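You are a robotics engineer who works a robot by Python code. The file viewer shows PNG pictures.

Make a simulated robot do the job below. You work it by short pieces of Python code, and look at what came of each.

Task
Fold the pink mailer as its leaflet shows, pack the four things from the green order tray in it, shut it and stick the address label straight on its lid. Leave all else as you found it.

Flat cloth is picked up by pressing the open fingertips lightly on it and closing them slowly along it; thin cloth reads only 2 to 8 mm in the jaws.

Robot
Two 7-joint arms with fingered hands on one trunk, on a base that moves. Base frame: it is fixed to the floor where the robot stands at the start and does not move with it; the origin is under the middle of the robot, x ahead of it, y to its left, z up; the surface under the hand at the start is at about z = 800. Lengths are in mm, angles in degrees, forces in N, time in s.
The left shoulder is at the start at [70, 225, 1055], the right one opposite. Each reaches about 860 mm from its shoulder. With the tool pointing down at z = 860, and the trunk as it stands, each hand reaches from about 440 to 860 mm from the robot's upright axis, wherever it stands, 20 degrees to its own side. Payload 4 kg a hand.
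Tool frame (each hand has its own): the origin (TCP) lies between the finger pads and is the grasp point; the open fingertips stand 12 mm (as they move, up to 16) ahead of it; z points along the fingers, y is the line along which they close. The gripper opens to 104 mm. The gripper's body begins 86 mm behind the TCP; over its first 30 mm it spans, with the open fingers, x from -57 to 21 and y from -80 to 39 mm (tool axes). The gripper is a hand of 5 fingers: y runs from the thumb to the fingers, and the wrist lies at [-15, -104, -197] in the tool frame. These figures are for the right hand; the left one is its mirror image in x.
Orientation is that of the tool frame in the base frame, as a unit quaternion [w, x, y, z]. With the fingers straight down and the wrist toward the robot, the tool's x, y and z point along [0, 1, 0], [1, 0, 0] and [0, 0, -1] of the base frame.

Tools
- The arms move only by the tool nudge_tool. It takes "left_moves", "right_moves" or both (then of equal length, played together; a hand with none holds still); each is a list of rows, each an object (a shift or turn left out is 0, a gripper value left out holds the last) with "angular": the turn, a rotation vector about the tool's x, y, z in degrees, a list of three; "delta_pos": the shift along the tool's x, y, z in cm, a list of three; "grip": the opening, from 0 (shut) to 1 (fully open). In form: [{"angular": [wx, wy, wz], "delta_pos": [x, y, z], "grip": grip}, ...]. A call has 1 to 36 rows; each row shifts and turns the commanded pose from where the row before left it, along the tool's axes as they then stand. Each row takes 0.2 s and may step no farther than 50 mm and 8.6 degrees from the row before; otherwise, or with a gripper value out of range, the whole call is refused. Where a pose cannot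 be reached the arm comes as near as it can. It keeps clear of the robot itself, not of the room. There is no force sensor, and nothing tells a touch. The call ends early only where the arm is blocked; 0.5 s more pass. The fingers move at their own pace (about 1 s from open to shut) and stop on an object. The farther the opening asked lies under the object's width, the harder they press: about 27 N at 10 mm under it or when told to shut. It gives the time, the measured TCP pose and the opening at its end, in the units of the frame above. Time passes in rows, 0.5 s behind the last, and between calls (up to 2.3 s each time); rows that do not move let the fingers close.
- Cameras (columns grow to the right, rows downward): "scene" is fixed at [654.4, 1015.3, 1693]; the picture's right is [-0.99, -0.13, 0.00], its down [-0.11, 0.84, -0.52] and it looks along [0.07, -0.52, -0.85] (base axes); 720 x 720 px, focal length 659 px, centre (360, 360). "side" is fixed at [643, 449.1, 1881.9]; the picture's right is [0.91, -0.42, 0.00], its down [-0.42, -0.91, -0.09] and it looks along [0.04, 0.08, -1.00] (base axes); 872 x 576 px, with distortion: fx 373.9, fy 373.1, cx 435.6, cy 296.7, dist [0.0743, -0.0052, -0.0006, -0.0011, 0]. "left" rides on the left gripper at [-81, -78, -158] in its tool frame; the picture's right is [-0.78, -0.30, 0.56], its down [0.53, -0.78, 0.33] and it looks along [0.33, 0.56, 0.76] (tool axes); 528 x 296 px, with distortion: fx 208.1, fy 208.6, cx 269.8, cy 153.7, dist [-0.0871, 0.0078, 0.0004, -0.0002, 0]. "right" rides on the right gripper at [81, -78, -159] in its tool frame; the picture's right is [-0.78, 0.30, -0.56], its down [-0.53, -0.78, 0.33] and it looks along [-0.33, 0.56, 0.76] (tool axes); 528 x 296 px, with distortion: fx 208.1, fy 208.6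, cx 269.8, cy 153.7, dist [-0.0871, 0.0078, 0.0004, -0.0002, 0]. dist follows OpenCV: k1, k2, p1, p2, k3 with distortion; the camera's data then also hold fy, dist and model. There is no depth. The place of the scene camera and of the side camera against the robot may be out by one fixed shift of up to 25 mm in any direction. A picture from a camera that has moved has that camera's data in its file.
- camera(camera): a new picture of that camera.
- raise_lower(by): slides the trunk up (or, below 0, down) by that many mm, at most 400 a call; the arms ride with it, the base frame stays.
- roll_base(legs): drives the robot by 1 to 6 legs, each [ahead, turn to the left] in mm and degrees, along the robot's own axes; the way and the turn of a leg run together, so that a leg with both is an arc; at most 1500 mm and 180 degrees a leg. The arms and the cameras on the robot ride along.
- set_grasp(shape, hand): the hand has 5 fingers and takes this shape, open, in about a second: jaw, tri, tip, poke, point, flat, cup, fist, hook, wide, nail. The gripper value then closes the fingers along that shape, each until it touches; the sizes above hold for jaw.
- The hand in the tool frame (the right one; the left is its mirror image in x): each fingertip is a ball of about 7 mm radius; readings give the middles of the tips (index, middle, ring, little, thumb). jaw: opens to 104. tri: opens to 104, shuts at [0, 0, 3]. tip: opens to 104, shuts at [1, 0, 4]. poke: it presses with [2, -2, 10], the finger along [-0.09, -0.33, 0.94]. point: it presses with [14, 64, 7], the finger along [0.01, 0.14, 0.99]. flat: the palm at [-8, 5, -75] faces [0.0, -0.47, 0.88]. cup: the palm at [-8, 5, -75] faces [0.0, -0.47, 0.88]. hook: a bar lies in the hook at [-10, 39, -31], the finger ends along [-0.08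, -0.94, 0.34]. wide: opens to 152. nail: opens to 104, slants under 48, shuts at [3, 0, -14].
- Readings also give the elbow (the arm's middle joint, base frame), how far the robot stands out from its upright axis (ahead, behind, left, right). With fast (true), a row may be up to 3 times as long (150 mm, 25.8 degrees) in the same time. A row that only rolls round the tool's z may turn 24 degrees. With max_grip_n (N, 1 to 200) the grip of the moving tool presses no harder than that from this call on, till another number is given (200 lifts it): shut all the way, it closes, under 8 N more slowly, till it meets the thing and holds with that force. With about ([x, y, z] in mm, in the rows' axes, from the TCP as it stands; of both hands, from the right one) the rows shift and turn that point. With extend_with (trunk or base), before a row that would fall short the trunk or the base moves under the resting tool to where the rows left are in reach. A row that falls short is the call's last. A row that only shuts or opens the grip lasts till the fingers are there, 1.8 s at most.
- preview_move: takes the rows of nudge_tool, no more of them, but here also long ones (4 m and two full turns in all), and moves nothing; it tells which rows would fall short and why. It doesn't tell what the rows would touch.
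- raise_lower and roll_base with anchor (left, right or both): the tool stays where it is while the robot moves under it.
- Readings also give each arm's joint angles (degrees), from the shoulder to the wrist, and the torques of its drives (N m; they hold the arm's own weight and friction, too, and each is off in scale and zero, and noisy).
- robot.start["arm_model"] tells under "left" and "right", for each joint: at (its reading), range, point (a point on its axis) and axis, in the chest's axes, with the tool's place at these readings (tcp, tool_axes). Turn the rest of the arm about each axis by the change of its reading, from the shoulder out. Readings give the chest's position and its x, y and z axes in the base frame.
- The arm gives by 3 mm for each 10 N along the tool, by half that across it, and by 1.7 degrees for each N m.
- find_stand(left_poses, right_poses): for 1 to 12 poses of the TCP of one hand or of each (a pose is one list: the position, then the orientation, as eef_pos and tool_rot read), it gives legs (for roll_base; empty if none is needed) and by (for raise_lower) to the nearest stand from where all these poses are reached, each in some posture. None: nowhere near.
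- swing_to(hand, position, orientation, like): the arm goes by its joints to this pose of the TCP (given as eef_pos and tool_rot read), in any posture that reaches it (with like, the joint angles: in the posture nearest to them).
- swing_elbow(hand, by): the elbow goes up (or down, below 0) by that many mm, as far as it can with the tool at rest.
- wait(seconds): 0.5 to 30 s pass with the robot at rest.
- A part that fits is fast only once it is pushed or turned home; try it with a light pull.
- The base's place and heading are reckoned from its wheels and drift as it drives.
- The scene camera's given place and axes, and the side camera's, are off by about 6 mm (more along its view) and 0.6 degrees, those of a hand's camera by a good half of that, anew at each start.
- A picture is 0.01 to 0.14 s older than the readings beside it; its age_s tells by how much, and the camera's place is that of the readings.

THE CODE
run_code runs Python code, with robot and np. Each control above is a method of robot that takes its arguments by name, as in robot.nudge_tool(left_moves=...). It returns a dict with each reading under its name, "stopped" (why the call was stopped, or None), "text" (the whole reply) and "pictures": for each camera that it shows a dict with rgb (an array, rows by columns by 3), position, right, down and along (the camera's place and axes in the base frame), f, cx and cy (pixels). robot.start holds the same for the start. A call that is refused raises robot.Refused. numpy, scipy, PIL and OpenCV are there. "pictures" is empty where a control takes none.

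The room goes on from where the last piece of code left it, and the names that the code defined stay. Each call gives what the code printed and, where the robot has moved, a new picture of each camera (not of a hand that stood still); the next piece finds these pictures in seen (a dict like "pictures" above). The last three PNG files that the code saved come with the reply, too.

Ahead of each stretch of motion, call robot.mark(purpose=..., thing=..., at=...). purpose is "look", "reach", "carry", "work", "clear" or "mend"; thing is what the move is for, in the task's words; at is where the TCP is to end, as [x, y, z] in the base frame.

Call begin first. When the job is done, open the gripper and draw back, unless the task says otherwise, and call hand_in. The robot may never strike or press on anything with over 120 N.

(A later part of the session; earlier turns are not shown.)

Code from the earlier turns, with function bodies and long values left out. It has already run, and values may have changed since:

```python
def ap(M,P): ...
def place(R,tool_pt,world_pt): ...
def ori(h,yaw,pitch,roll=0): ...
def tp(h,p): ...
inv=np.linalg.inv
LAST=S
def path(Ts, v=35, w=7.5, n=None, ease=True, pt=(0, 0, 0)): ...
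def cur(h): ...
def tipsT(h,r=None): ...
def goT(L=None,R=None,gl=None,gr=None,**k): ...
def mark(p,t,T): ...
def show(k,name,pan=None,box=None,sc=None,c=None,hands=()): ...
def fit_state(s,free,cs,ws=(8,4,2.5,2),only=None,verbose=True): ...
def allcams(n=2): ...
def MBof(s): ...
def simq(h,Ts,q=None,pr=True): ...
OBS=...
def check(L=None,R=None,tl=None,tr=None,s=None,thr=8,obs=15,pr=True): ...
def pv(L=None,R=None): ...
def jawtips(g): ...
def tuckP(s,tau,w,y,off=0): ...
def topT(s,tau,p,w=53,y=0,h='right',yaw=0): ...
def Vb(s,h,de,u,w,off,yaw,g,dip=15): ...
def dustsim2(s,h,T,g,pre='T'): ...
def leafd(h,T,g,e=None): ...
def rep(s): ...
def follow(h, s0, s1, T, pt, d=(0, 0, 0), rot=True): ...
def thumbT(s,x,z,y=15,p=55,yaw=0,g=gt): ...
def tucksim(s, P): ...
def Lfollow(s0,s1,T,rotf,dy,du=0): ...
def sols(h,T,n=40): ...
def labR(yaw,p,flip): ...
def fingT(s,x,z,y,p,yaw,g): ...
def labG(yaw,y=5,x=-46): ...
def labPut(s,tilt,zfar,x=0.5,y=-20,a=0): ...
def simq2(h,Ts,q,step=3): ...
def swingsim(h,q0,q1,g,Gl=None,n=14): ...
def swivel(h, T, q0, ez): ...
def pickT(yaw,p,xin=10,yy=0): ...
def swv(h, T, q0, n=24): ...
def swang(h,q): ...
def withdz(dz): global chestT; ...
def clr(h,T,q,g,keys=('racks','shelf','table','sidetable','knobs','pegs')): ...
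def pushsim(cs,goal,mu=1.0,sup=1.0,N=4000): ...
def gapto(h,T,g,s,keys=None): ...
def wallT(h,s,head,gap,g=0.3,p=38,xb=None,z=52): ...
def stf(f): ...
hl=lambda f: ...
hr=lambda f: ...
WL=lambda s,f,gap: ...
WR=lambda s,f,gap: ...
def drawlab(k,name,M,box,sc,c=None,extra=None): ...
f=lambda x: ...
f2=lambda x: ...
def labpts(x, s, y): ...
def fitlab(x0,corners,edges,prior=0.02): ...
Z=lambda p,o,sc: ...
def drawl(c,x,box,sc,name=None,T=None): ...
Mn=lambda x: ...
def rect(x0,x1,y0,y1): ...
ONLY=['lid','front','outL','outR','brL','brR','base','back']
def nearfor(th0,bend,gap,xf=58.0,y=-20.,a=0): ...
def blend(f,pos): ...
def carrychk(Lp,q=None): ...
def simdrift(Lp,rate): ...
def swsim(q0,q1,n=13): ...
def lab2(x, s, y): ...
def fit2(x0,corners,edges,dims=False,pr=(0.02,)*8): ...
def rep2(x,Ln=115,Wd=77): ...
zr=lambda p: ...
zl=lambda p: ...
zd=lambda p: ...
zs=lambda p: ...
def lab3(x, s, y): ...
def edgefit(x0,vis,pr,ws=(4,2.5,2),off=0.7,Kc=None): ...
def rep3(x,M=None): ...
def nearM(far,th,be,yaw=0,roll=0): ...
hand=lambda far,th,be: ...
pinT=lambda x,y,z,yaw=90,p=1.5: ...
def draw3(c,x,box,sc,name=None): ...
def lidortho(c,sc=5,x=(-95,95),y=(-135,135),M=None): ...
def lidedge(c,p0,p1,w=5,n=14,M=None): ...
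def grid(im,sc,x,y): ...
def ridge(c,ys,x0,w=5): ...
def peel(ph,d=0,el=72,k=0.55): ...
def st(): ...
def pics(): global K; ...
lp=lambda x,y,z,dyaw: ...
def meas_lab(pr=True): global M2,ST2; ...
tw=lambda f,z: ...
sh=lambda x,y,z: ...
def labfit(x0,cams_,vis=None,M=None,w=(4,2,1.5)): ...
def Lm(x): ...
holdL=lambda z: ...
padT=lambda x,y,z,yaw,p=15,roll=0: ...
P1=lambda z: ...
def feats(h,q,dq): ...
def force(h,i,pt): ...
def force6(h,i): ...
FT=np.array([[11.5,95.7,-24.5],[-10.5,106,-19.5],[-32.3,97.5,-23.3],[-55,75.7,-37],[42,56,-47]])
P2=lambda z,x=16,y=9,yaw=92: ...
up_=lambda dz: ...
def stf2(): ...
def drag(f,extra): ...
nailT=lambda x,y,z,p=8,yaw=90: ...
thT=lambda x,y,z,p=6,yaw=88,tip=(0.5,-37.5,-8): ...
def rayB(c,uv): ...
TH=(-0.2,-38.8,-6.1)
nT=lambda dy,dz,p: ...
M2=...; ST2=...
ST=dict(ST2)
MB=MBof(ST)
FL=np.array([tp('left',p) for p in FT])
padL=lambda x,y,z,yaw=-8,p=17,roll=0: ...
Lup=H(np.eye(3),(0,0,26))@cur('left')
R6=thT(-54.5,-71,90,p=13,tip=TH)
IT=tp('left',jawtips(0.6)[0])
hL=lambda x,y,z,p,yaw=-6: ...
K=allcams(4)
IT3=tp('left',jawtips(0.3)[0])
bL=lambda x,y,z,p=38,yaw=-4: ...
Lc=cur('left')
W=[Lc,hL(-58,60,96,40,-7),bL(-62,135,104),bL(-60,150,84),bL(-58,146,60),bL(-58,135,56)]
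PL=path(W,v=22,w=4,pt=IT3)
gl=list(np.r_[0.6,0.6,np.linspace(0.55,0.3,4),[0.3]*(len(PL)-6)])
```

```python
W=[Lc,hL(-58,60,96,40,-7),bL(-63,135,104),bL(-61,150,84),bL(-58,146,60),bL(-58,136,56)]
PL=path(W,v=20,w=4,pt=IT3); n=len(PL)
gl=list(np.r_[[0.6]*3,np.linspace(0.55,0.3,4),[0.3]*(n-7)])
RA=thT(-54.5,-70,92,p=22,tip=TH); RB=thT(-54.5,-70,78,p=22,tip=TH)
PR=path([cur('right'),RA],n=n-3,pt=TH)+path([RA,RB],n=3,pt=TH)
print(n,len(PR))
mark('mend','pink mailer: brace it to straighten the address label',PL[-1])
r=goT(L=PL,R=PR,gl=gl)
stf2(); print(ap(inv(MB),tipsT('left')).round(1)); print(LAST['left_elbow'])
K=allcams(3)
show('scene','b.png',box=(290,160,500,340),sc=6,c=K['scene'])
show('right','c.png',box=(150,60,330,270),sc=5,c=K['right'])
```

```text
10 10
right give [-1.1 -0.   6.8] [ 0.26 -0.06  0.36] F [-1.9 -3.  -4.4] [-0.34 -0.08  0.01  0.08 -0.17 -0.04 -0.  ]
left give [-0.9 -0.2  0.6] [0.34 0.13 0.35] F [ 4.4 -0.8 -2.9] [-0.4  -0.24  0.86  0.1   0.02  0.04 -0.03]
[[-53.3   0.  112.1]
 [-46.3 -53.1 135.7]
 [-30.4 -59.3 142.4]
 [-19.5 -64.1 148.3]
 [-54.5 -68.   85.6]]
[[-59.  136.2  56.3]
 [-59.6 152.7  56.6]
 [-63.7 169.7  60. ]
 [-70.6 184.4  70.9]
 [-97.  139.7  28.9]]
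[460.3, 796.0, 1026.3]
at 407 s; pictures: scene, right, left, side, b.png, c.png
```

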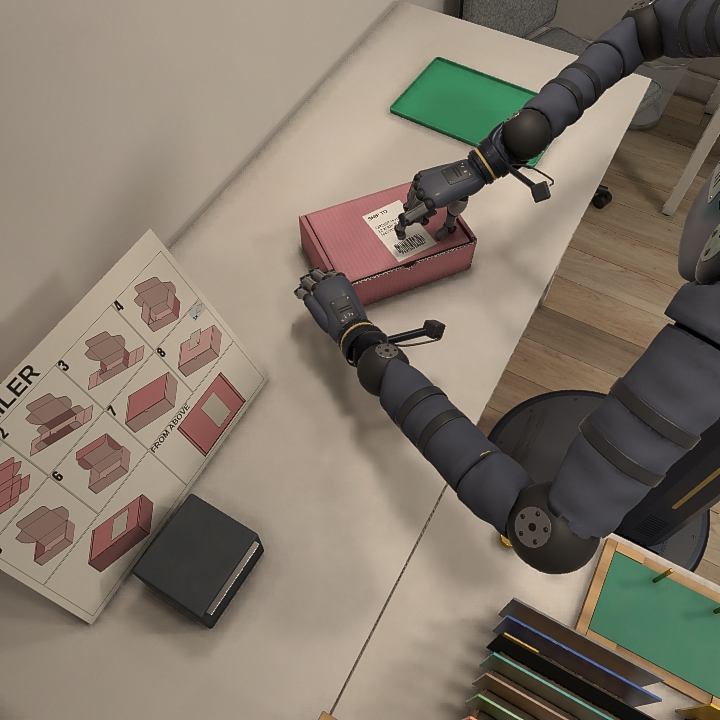

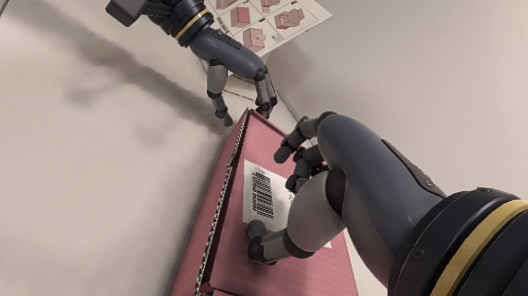

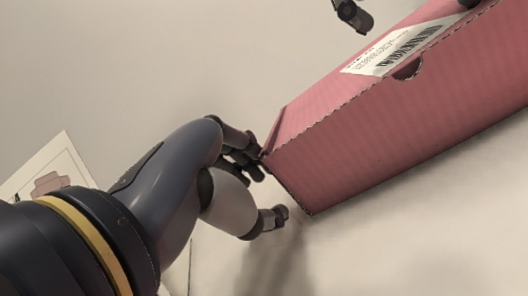

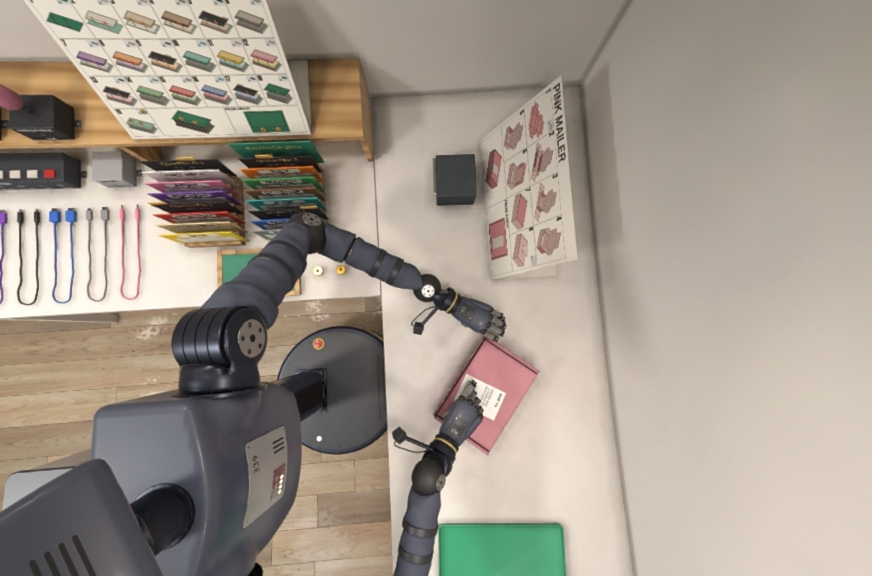

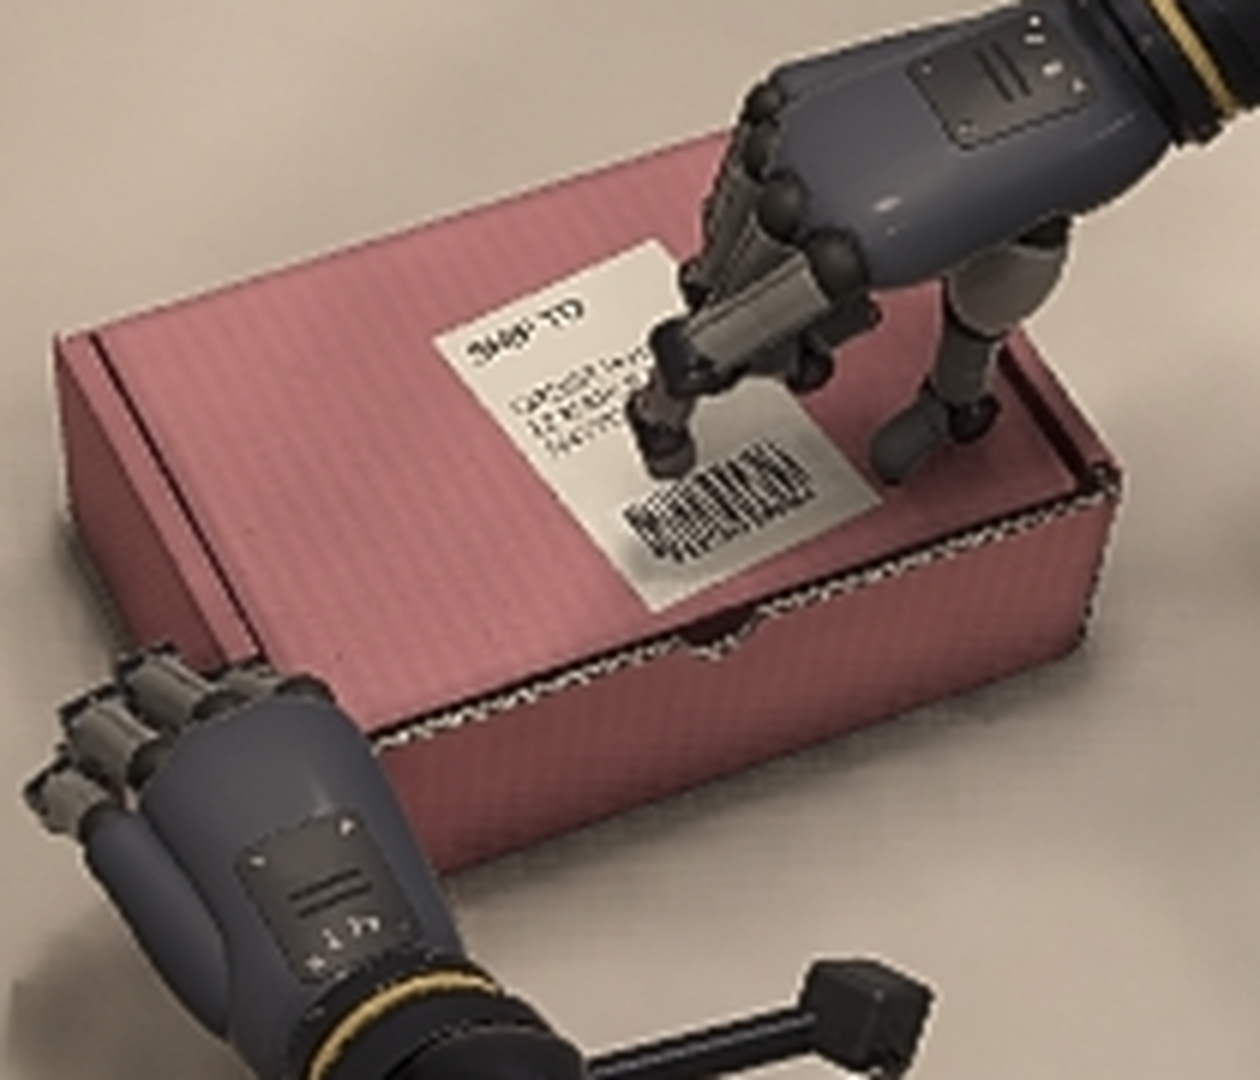

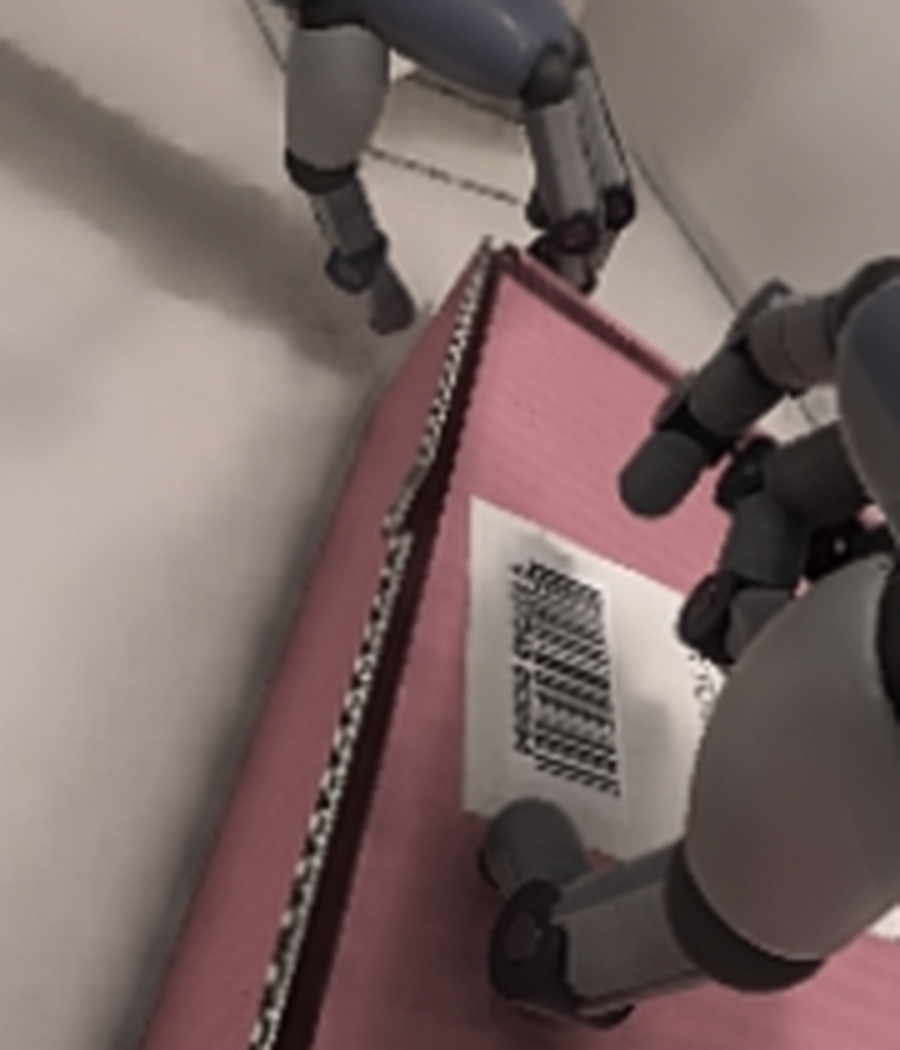

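```python
RC=thT(-54.5,-52,76,p=22,tip=TH); LB=bL(-58,130,56)
PR=path([cur('right'),thT(-54.5,-65,76,p=22,tip=TH),RC],v=2.5,pt=TH); PL=path([cur('left'),LB],n=len(PR),pt=IT3)
mark('mend','address label: push it straight by its edge',RC)
r=goT(L=PL,R=PR)
def rep():
    global K,ST2,M2
    stf2(); print(ap(inv(MB),tipsT('left'))[:2].round(1),LAST['left_fingertips'][:2],LAST['right_fingertips'][4],LAST['right_joint torques'])
    K=allcams(4)
    ST2=fit_state(ST2,['x','y','a'],[K['scene'],K['side']],(5,3,2),only=ONLY); M2=MBof(ST2); print('box shift',(inv(MB)@M2)[:2,3].round(1),round(ST2['a']-ST['a'],2))
    labfit((-13,-17,7.5),['scene','side'],M=M2)
    show('scene','b.png',box=(290,160,500,340),sc=6,c=K['scene'])
    show('right','c.png',box=(150,60,330,270),sc=5,c=K['right'])
    show('left','a.png',box=(340,0,528,110),sc=6,c=K['left'])
rep()
```

```text
right give [-0.9 -5.5  8.9] [-1.56 -0.09  0.25] F [-1.8 15.9 -7.9] [-2.78  0.29 -0.75 -0.48 -0.72  0.5   0.22]
left give [-1.   4.9  0.8] [0.18 0.09 1.17] F [  5.1 -11.8  -1. ] [-1.42 -0.7  -0.51  0.61  0.19  0.36  0.07]
[[-53.   13.1 111.2]
 [-46.2 -39.2 136.4]
 [-30.3 -45.2 143.3]
 [-19.4 -49.9 149.5]
 [-56.3 -58.8  85. ]]
[[-59.5 136.3  56.2]
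 [-59.9 152.1  56.8]] [[-5.0, 21.8, 3.8], [10.8, 23.0, 4.0]] [0.9, -40.2, -5.6] [10.62, -3.72, 4.26, -0.98, -0.95, 1.39, 0.34]
{'x': (276.2, 0.2), 'y': (17.4, 0.2), 'a': (-37.4, 0.1)} n [262, 282] med 0.28
box shift [-0.7  2.2] -0.15
['scene', 'side'] label [-12.95 -16.45   7.86] n 89 med 0.3
at 409 s; pictures: scene, right, side, b.png, c.png, a.png
```

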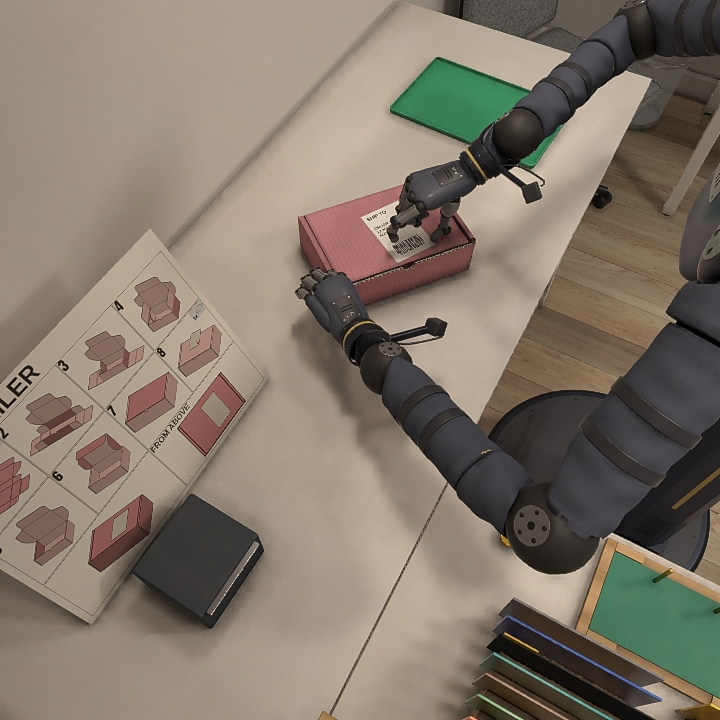

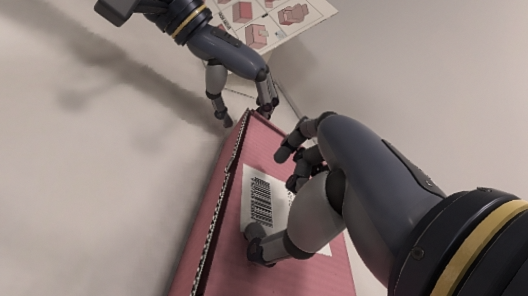

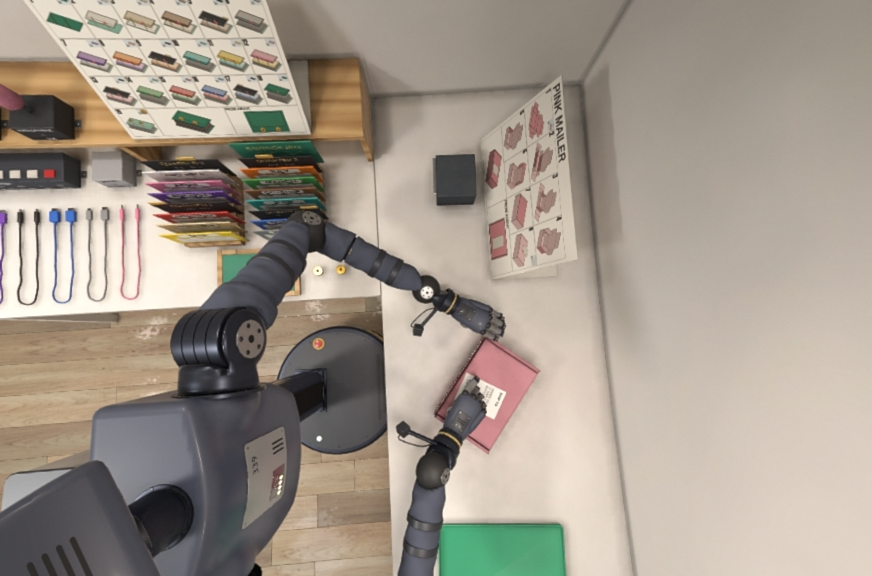

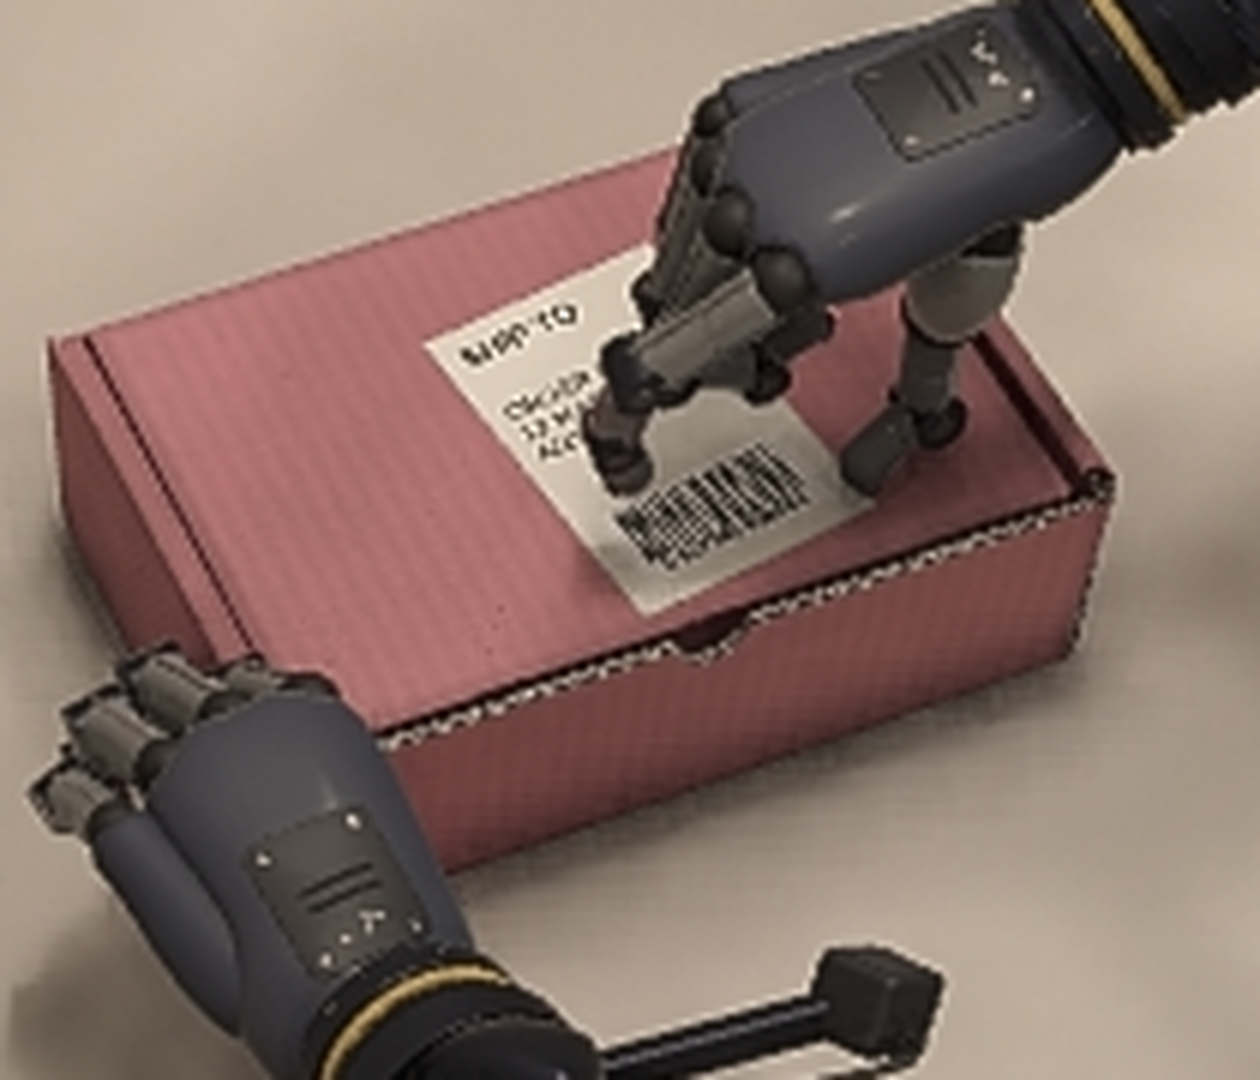

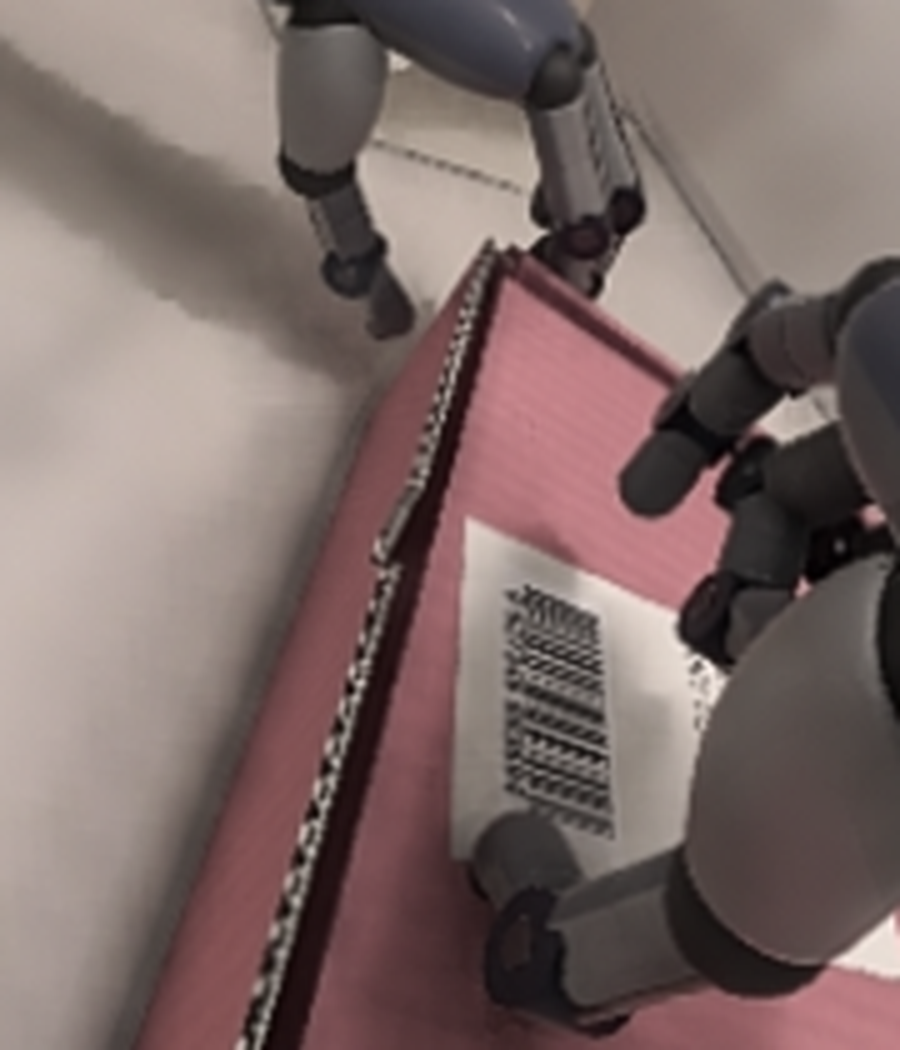

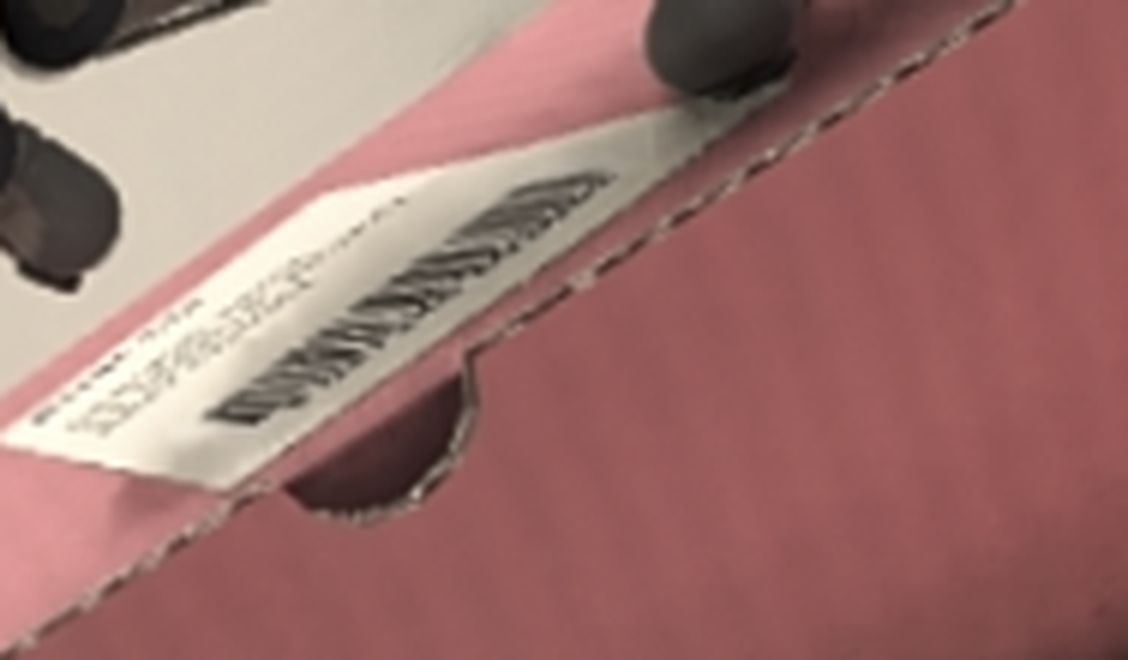

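```python
RD=thT(-54.5,-45,72,p=23,tip=TH); LB2=bL(-58,125,56)
PR=path([cur('right'),RD],v=1.8,pt=TH); PL=path([cur('left'),LB2],n=len(PR),pt=IT3)
mark('mend','address label: push it straight by its edge',RD)
r=goT(L=PL,R=PR)
rep()
```

```text
right give [-2.   2.1  7.4] [-0.06  0.18  0.45] F [-1.5 -6.1 -6.5] [-1.19 -0.03  0.2  -0.15 -0.49  0.02 -0.02]
left give [-0.   4.2  0.9] [ 0.16 -0.02  0.82] F [ 1.5 -5.8 -2.6] [-1.16 -0.62  0.61  0.44  0.03  0.24 -0.05]
[[-54.2  26.8 107.7]
 [-47.  -26.6 130.6]
 [-31.1 -32.9 137.2]
 [-20.2 -37.7 143. ]
 [-56.5 -38.8  83.1]]
[[-58.3 128.8  56.4]
 [-58.9 146.2  56.9]] [[-6.6, 22.0, 3.8], [10.8, 23.0, 4.0]] [0.2, -33.6, -7.9] [8.99, 1.94, 2.1, -0.14, -0.11, -0.4, 0.1]
{'x': (272.1, 0.2), 'y': (9.0, 0.2), 'a': (-36.8, 0.1)} n [262, 290] med 0.33
box shift [ 1.1 -7. ] 0.49
['scene', 'side'] label [-13.06 -16.63   7.88] n 70 med 0.31
at 411 s; pictures: scene, right, left, side, b.png, c.png, a.png
```

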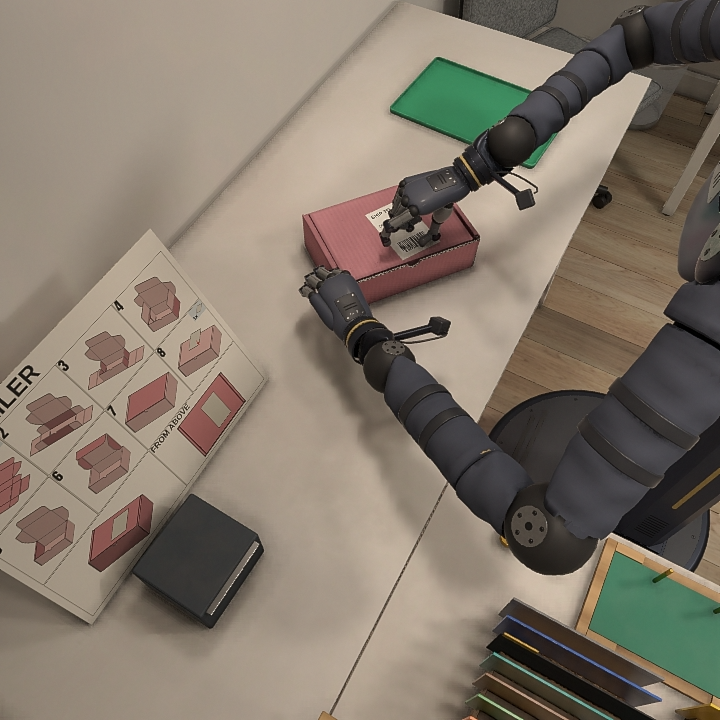

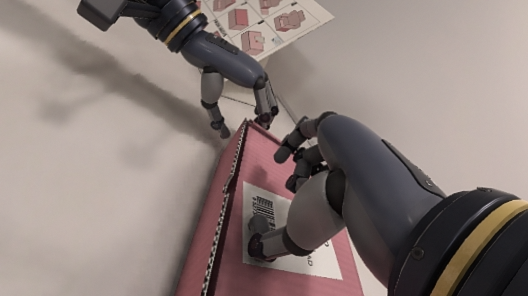

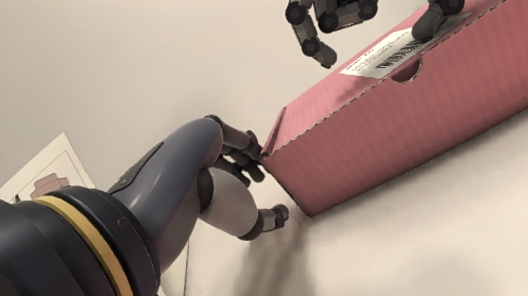

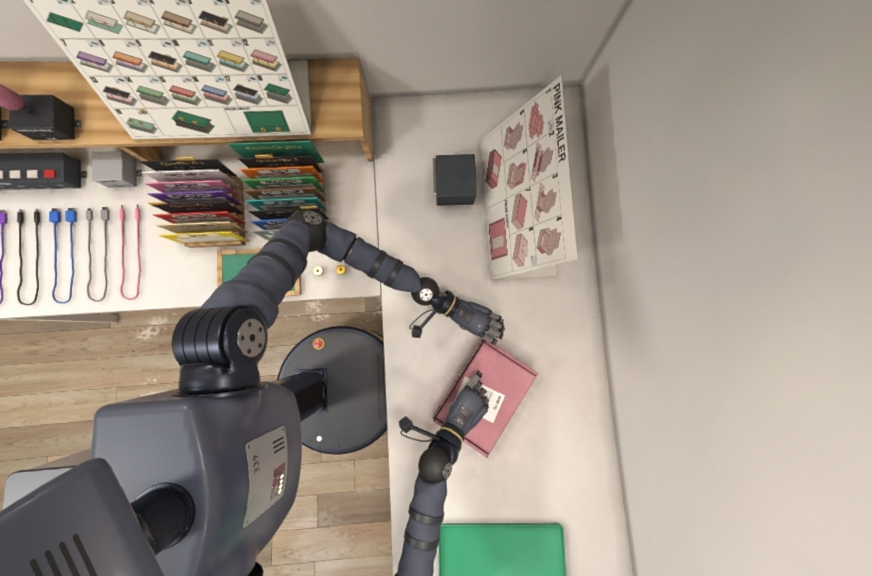

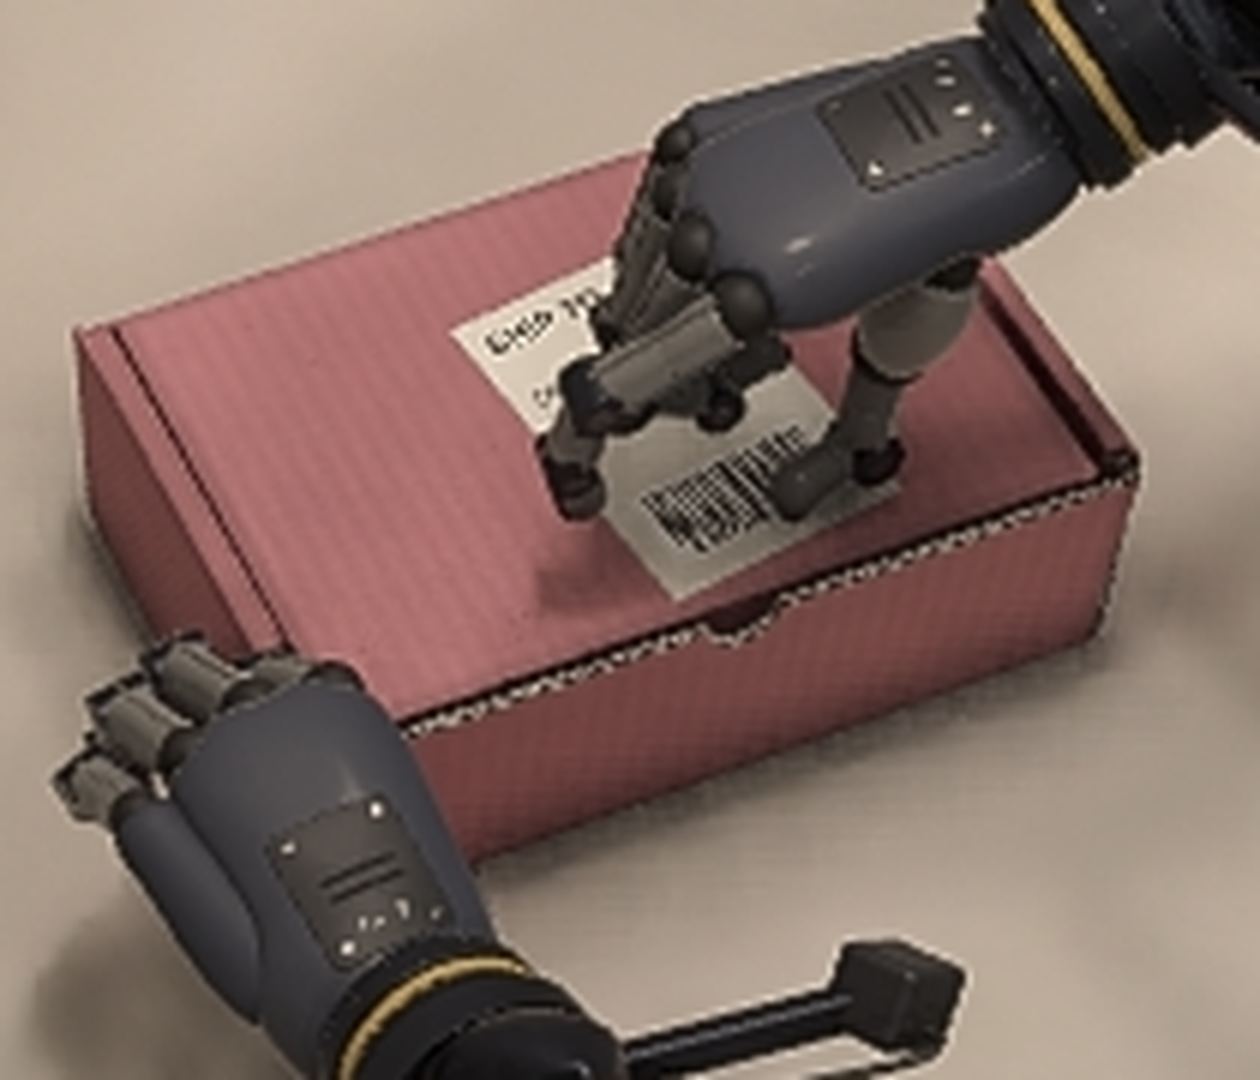

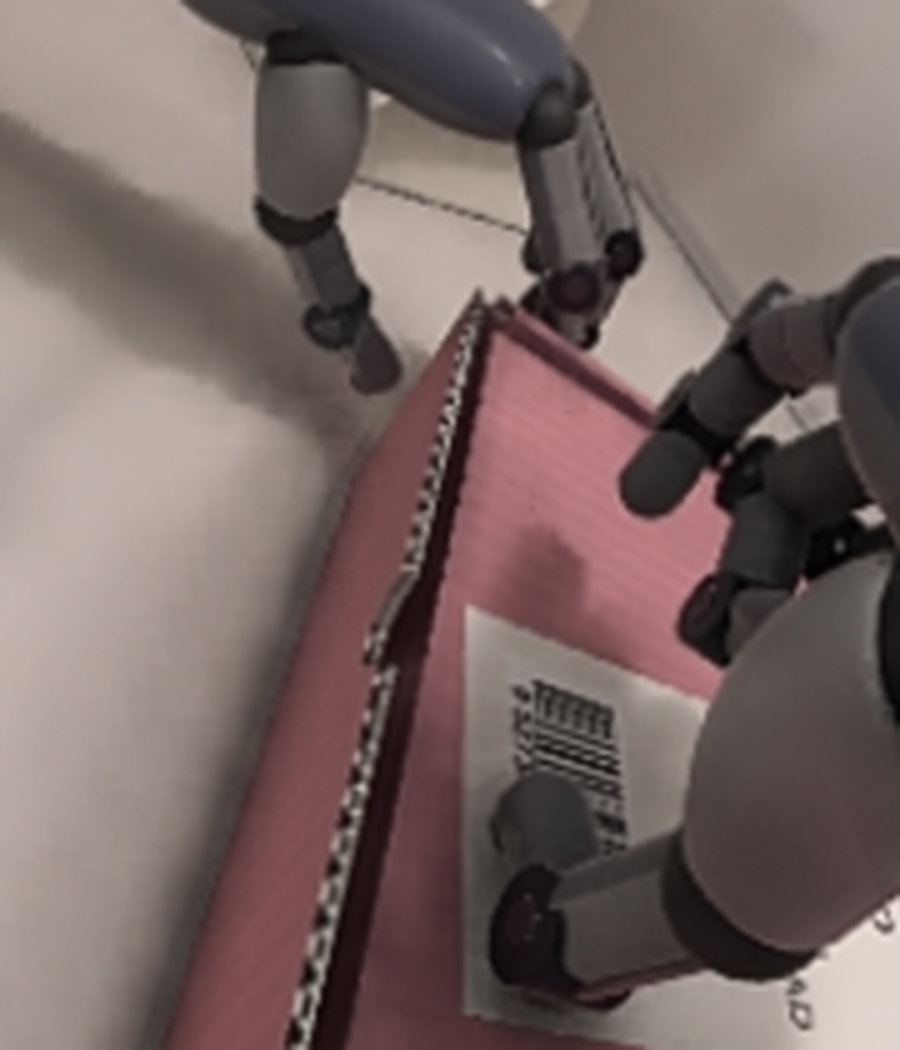

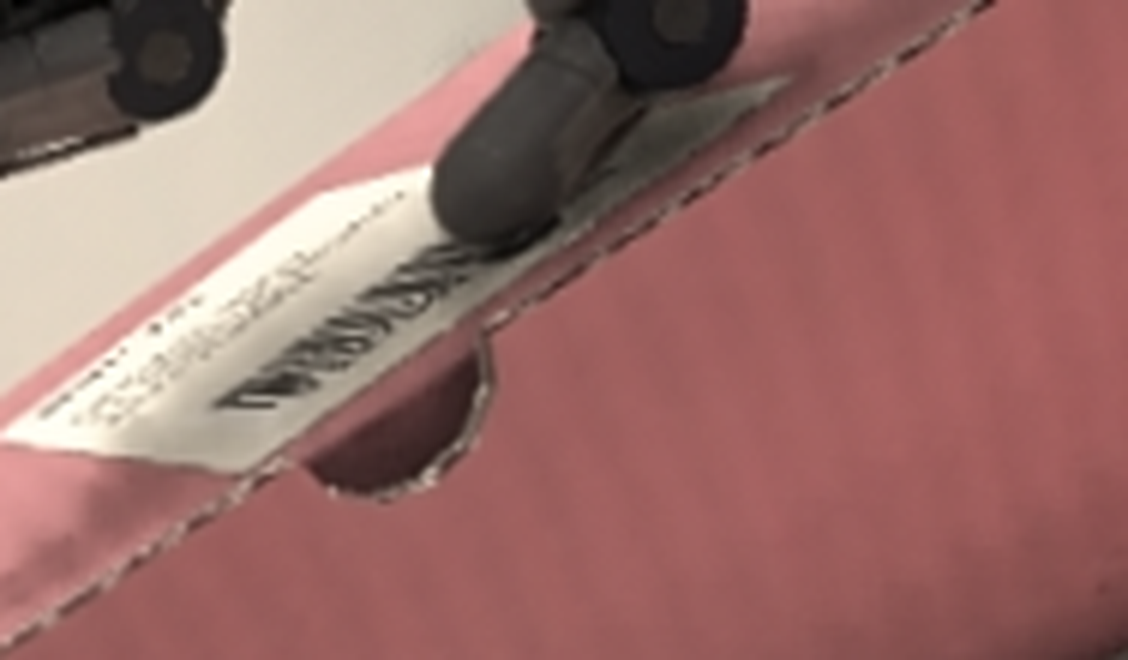

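```python
MBo=MB.copy(); Lcur=cur('left'); ST=dict(ST2); MB=MBof(ST)
print(ap(inv(MB)@cur('right'),TH).round(1))
W=[cur('right'),thT(-54,-14,67,p=21,tip=TH),thT(-15,-20,68.5,p=20,tip=TH),thT(28,-15,70,p=20,tip=TH)]
PR=path(W[:2],v=7,pt=TH)+path(W[1:],v=9,pt=TH)
print(len(PR),pv(R=PR)); check(R=PR)
mark('work','address label: smooth it down',PR[-1])
r=goT(R=PR)
rep()
```

```text
[-55.9 -37.5  72. ]
16 True
end q {'left': [12, 48, -40, 95, 120, -2, -75], 'right': [65, 26, -95, 87, 36, -20, 37]}
right give [-6.1  2.4 12.6] [-0.05  0.43  0.18] F [ 0.5 -7.3 -9.8] [-0.27  0.48  0.44 -2.5  -1.17  0.05 -0.6 ]
left give [ 0.  -0.1  1.4] [0.45 0.1  0.38] F [ 1.1 -1.3 -0.9] [-0.67 -0.38  0.89  0.17  0.14  0.1   0.01]
[[ 24.5  58.4 107.2]
 [ 31.5   6.3 132.8]
 [ 47.5   0.3 139.6]
 [ 58.4  -4.3 145.7]
 [ 22.7 -13.5  86.6]]
[[-57.2 133.   57. ]
 [-58.5 149.3  57.5]] [[-5.5, 22.9, 4.4], [10.8, 23.0, 4.0]] [-0.9, -38.2, -10.1] [10.67, 4.49, 0.84, -3.71, -0.85, -1.7, -0.35]
{'x': (279.1, 0.2), 'y': (4.5, 0.2), 'a': (-33.9, 0.2)} n [246, 186] med 0.43
box shift [8.4 0.6] 2.84
['scene', 'side'] label [ -3.59 -17.2    8.85] n 85 med 0.52
at 414 s; pictures: scene, right, left, side, b.png, c.png, a.png
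```

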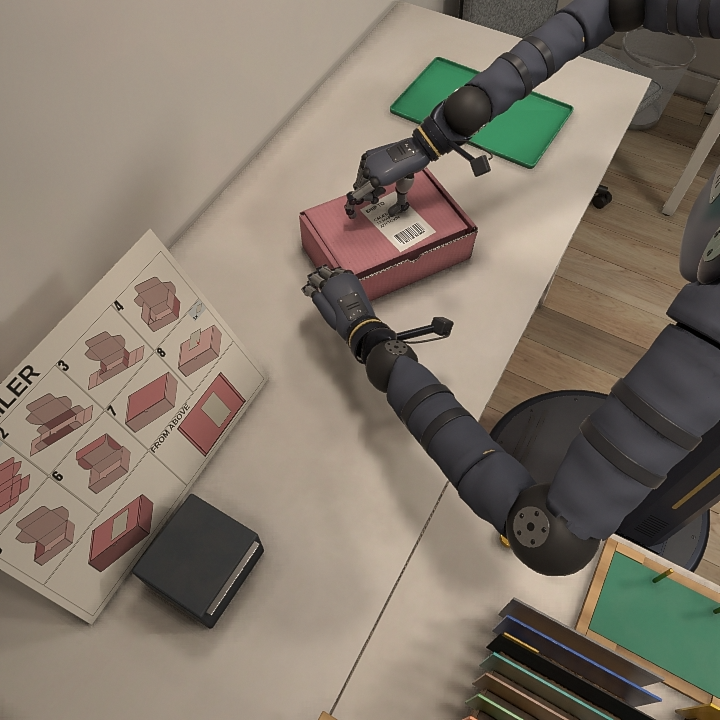

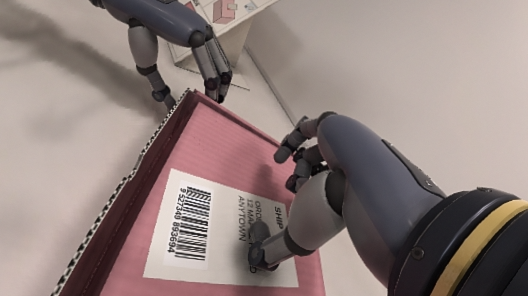

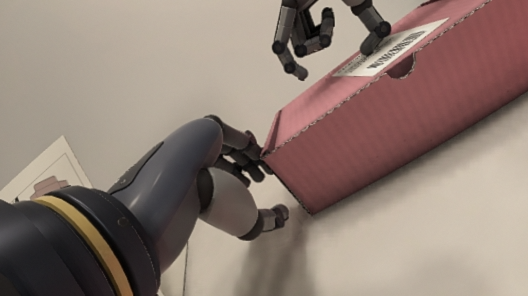

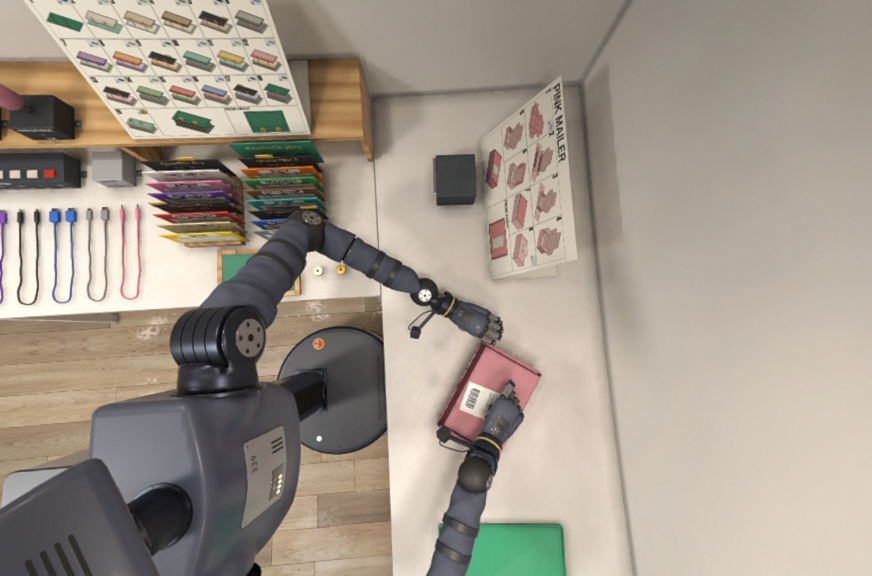

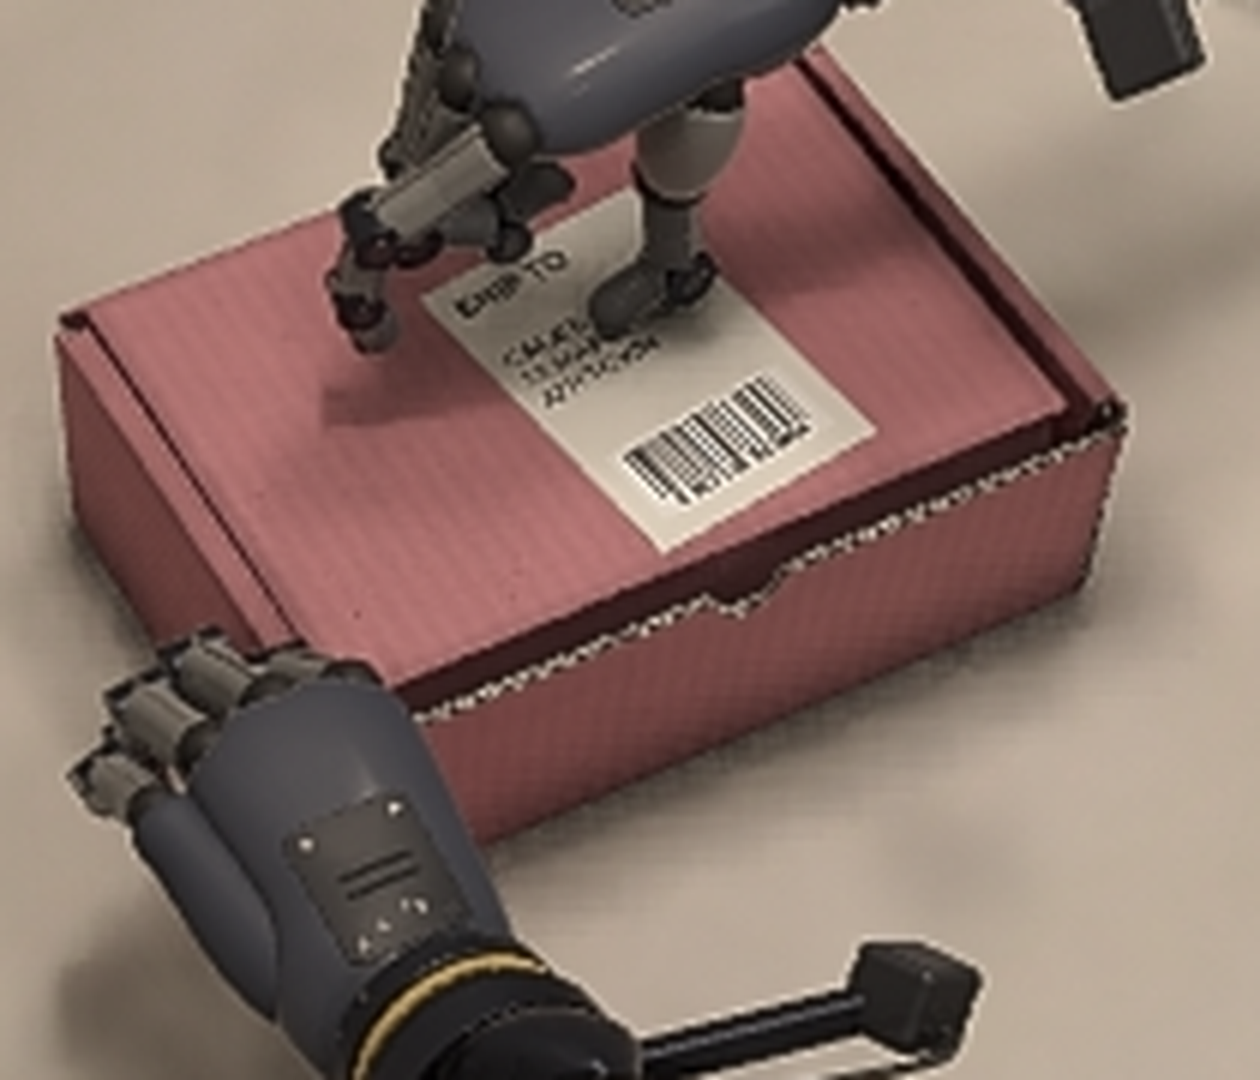

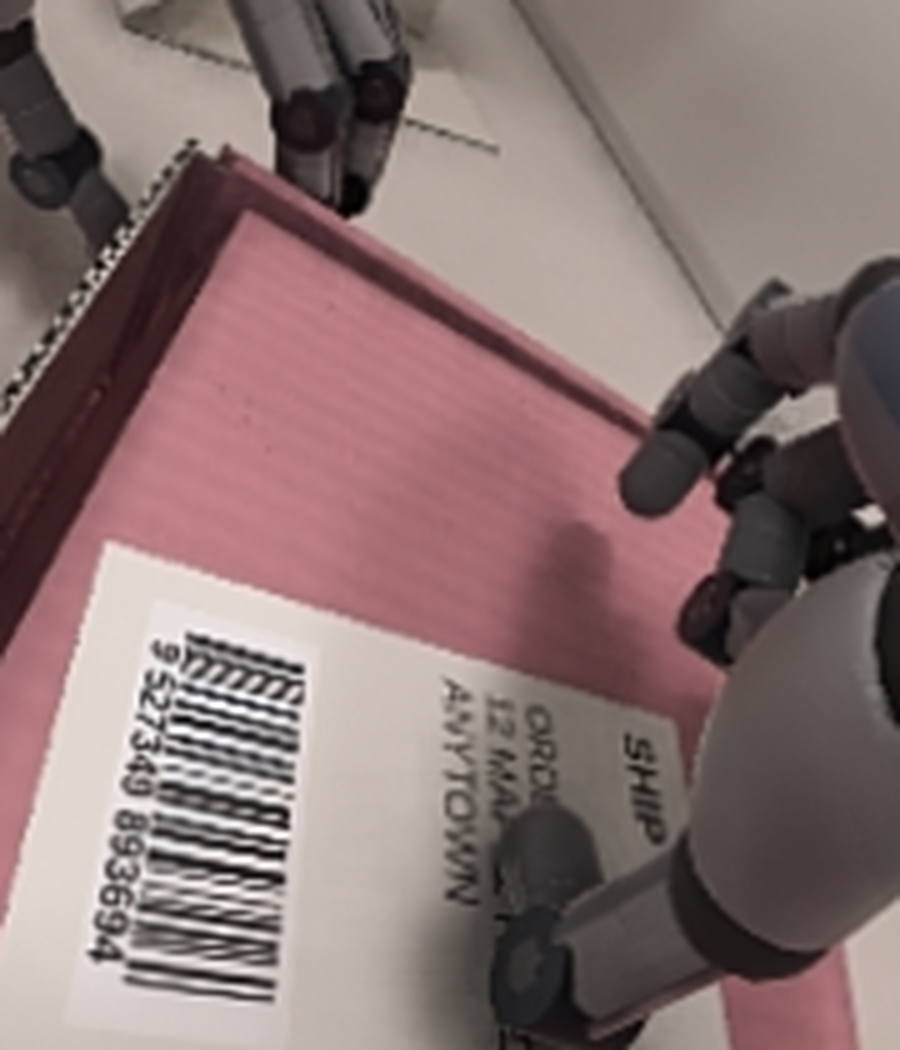

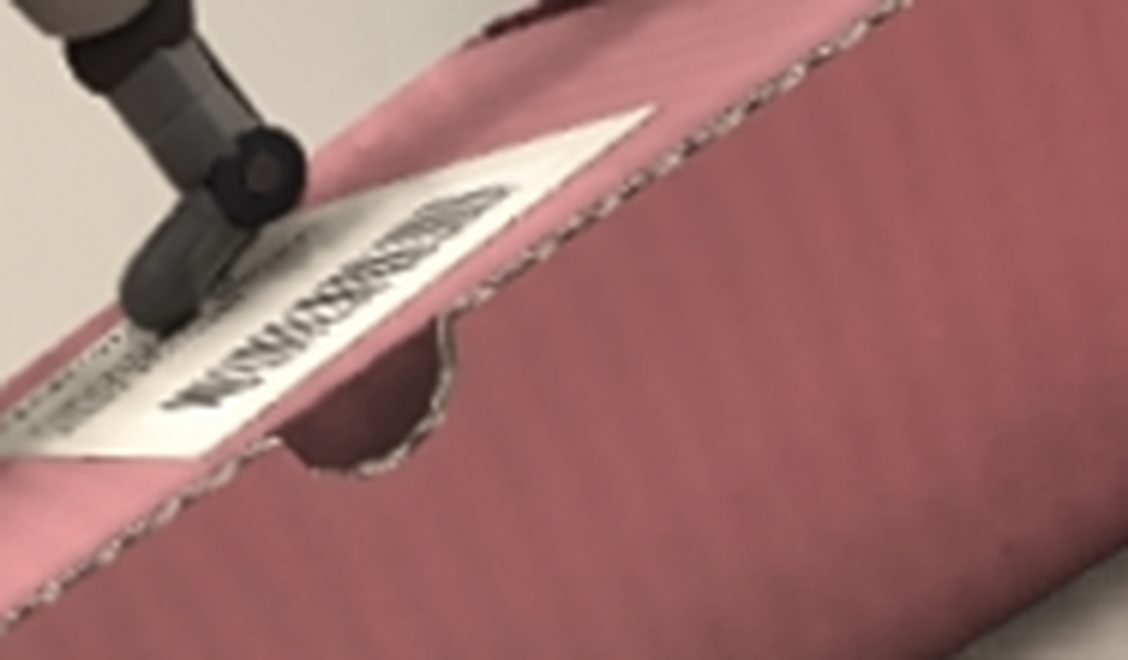

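```python
print({k:(round(v,1) if np.isscalar(v) else v) for k,v in ST.items()}); print(ONLY)
```

```text
{'x': 272.1, 'y': 9.0, 'a': -36.8, 'front': 85.9, 'feR': 89, 'feL': 88, 'back': 90.5, 'lid': 91.7, 'beR': 89, 'beL': 88, 'tuck': 86, 'dustR': 87, 'dustL': 87, 'outL': 90, 'inL': 180, 'outR': 89.3, 'inR': 177.9, 'roll': 0, 'z': 0.9, 'pitch': 0}
['lid', 'front', 'outL', 'outR', 'brL', 'brR', 'base', 'back']
at 414 s; pictures: none, as the robot has not moved
```

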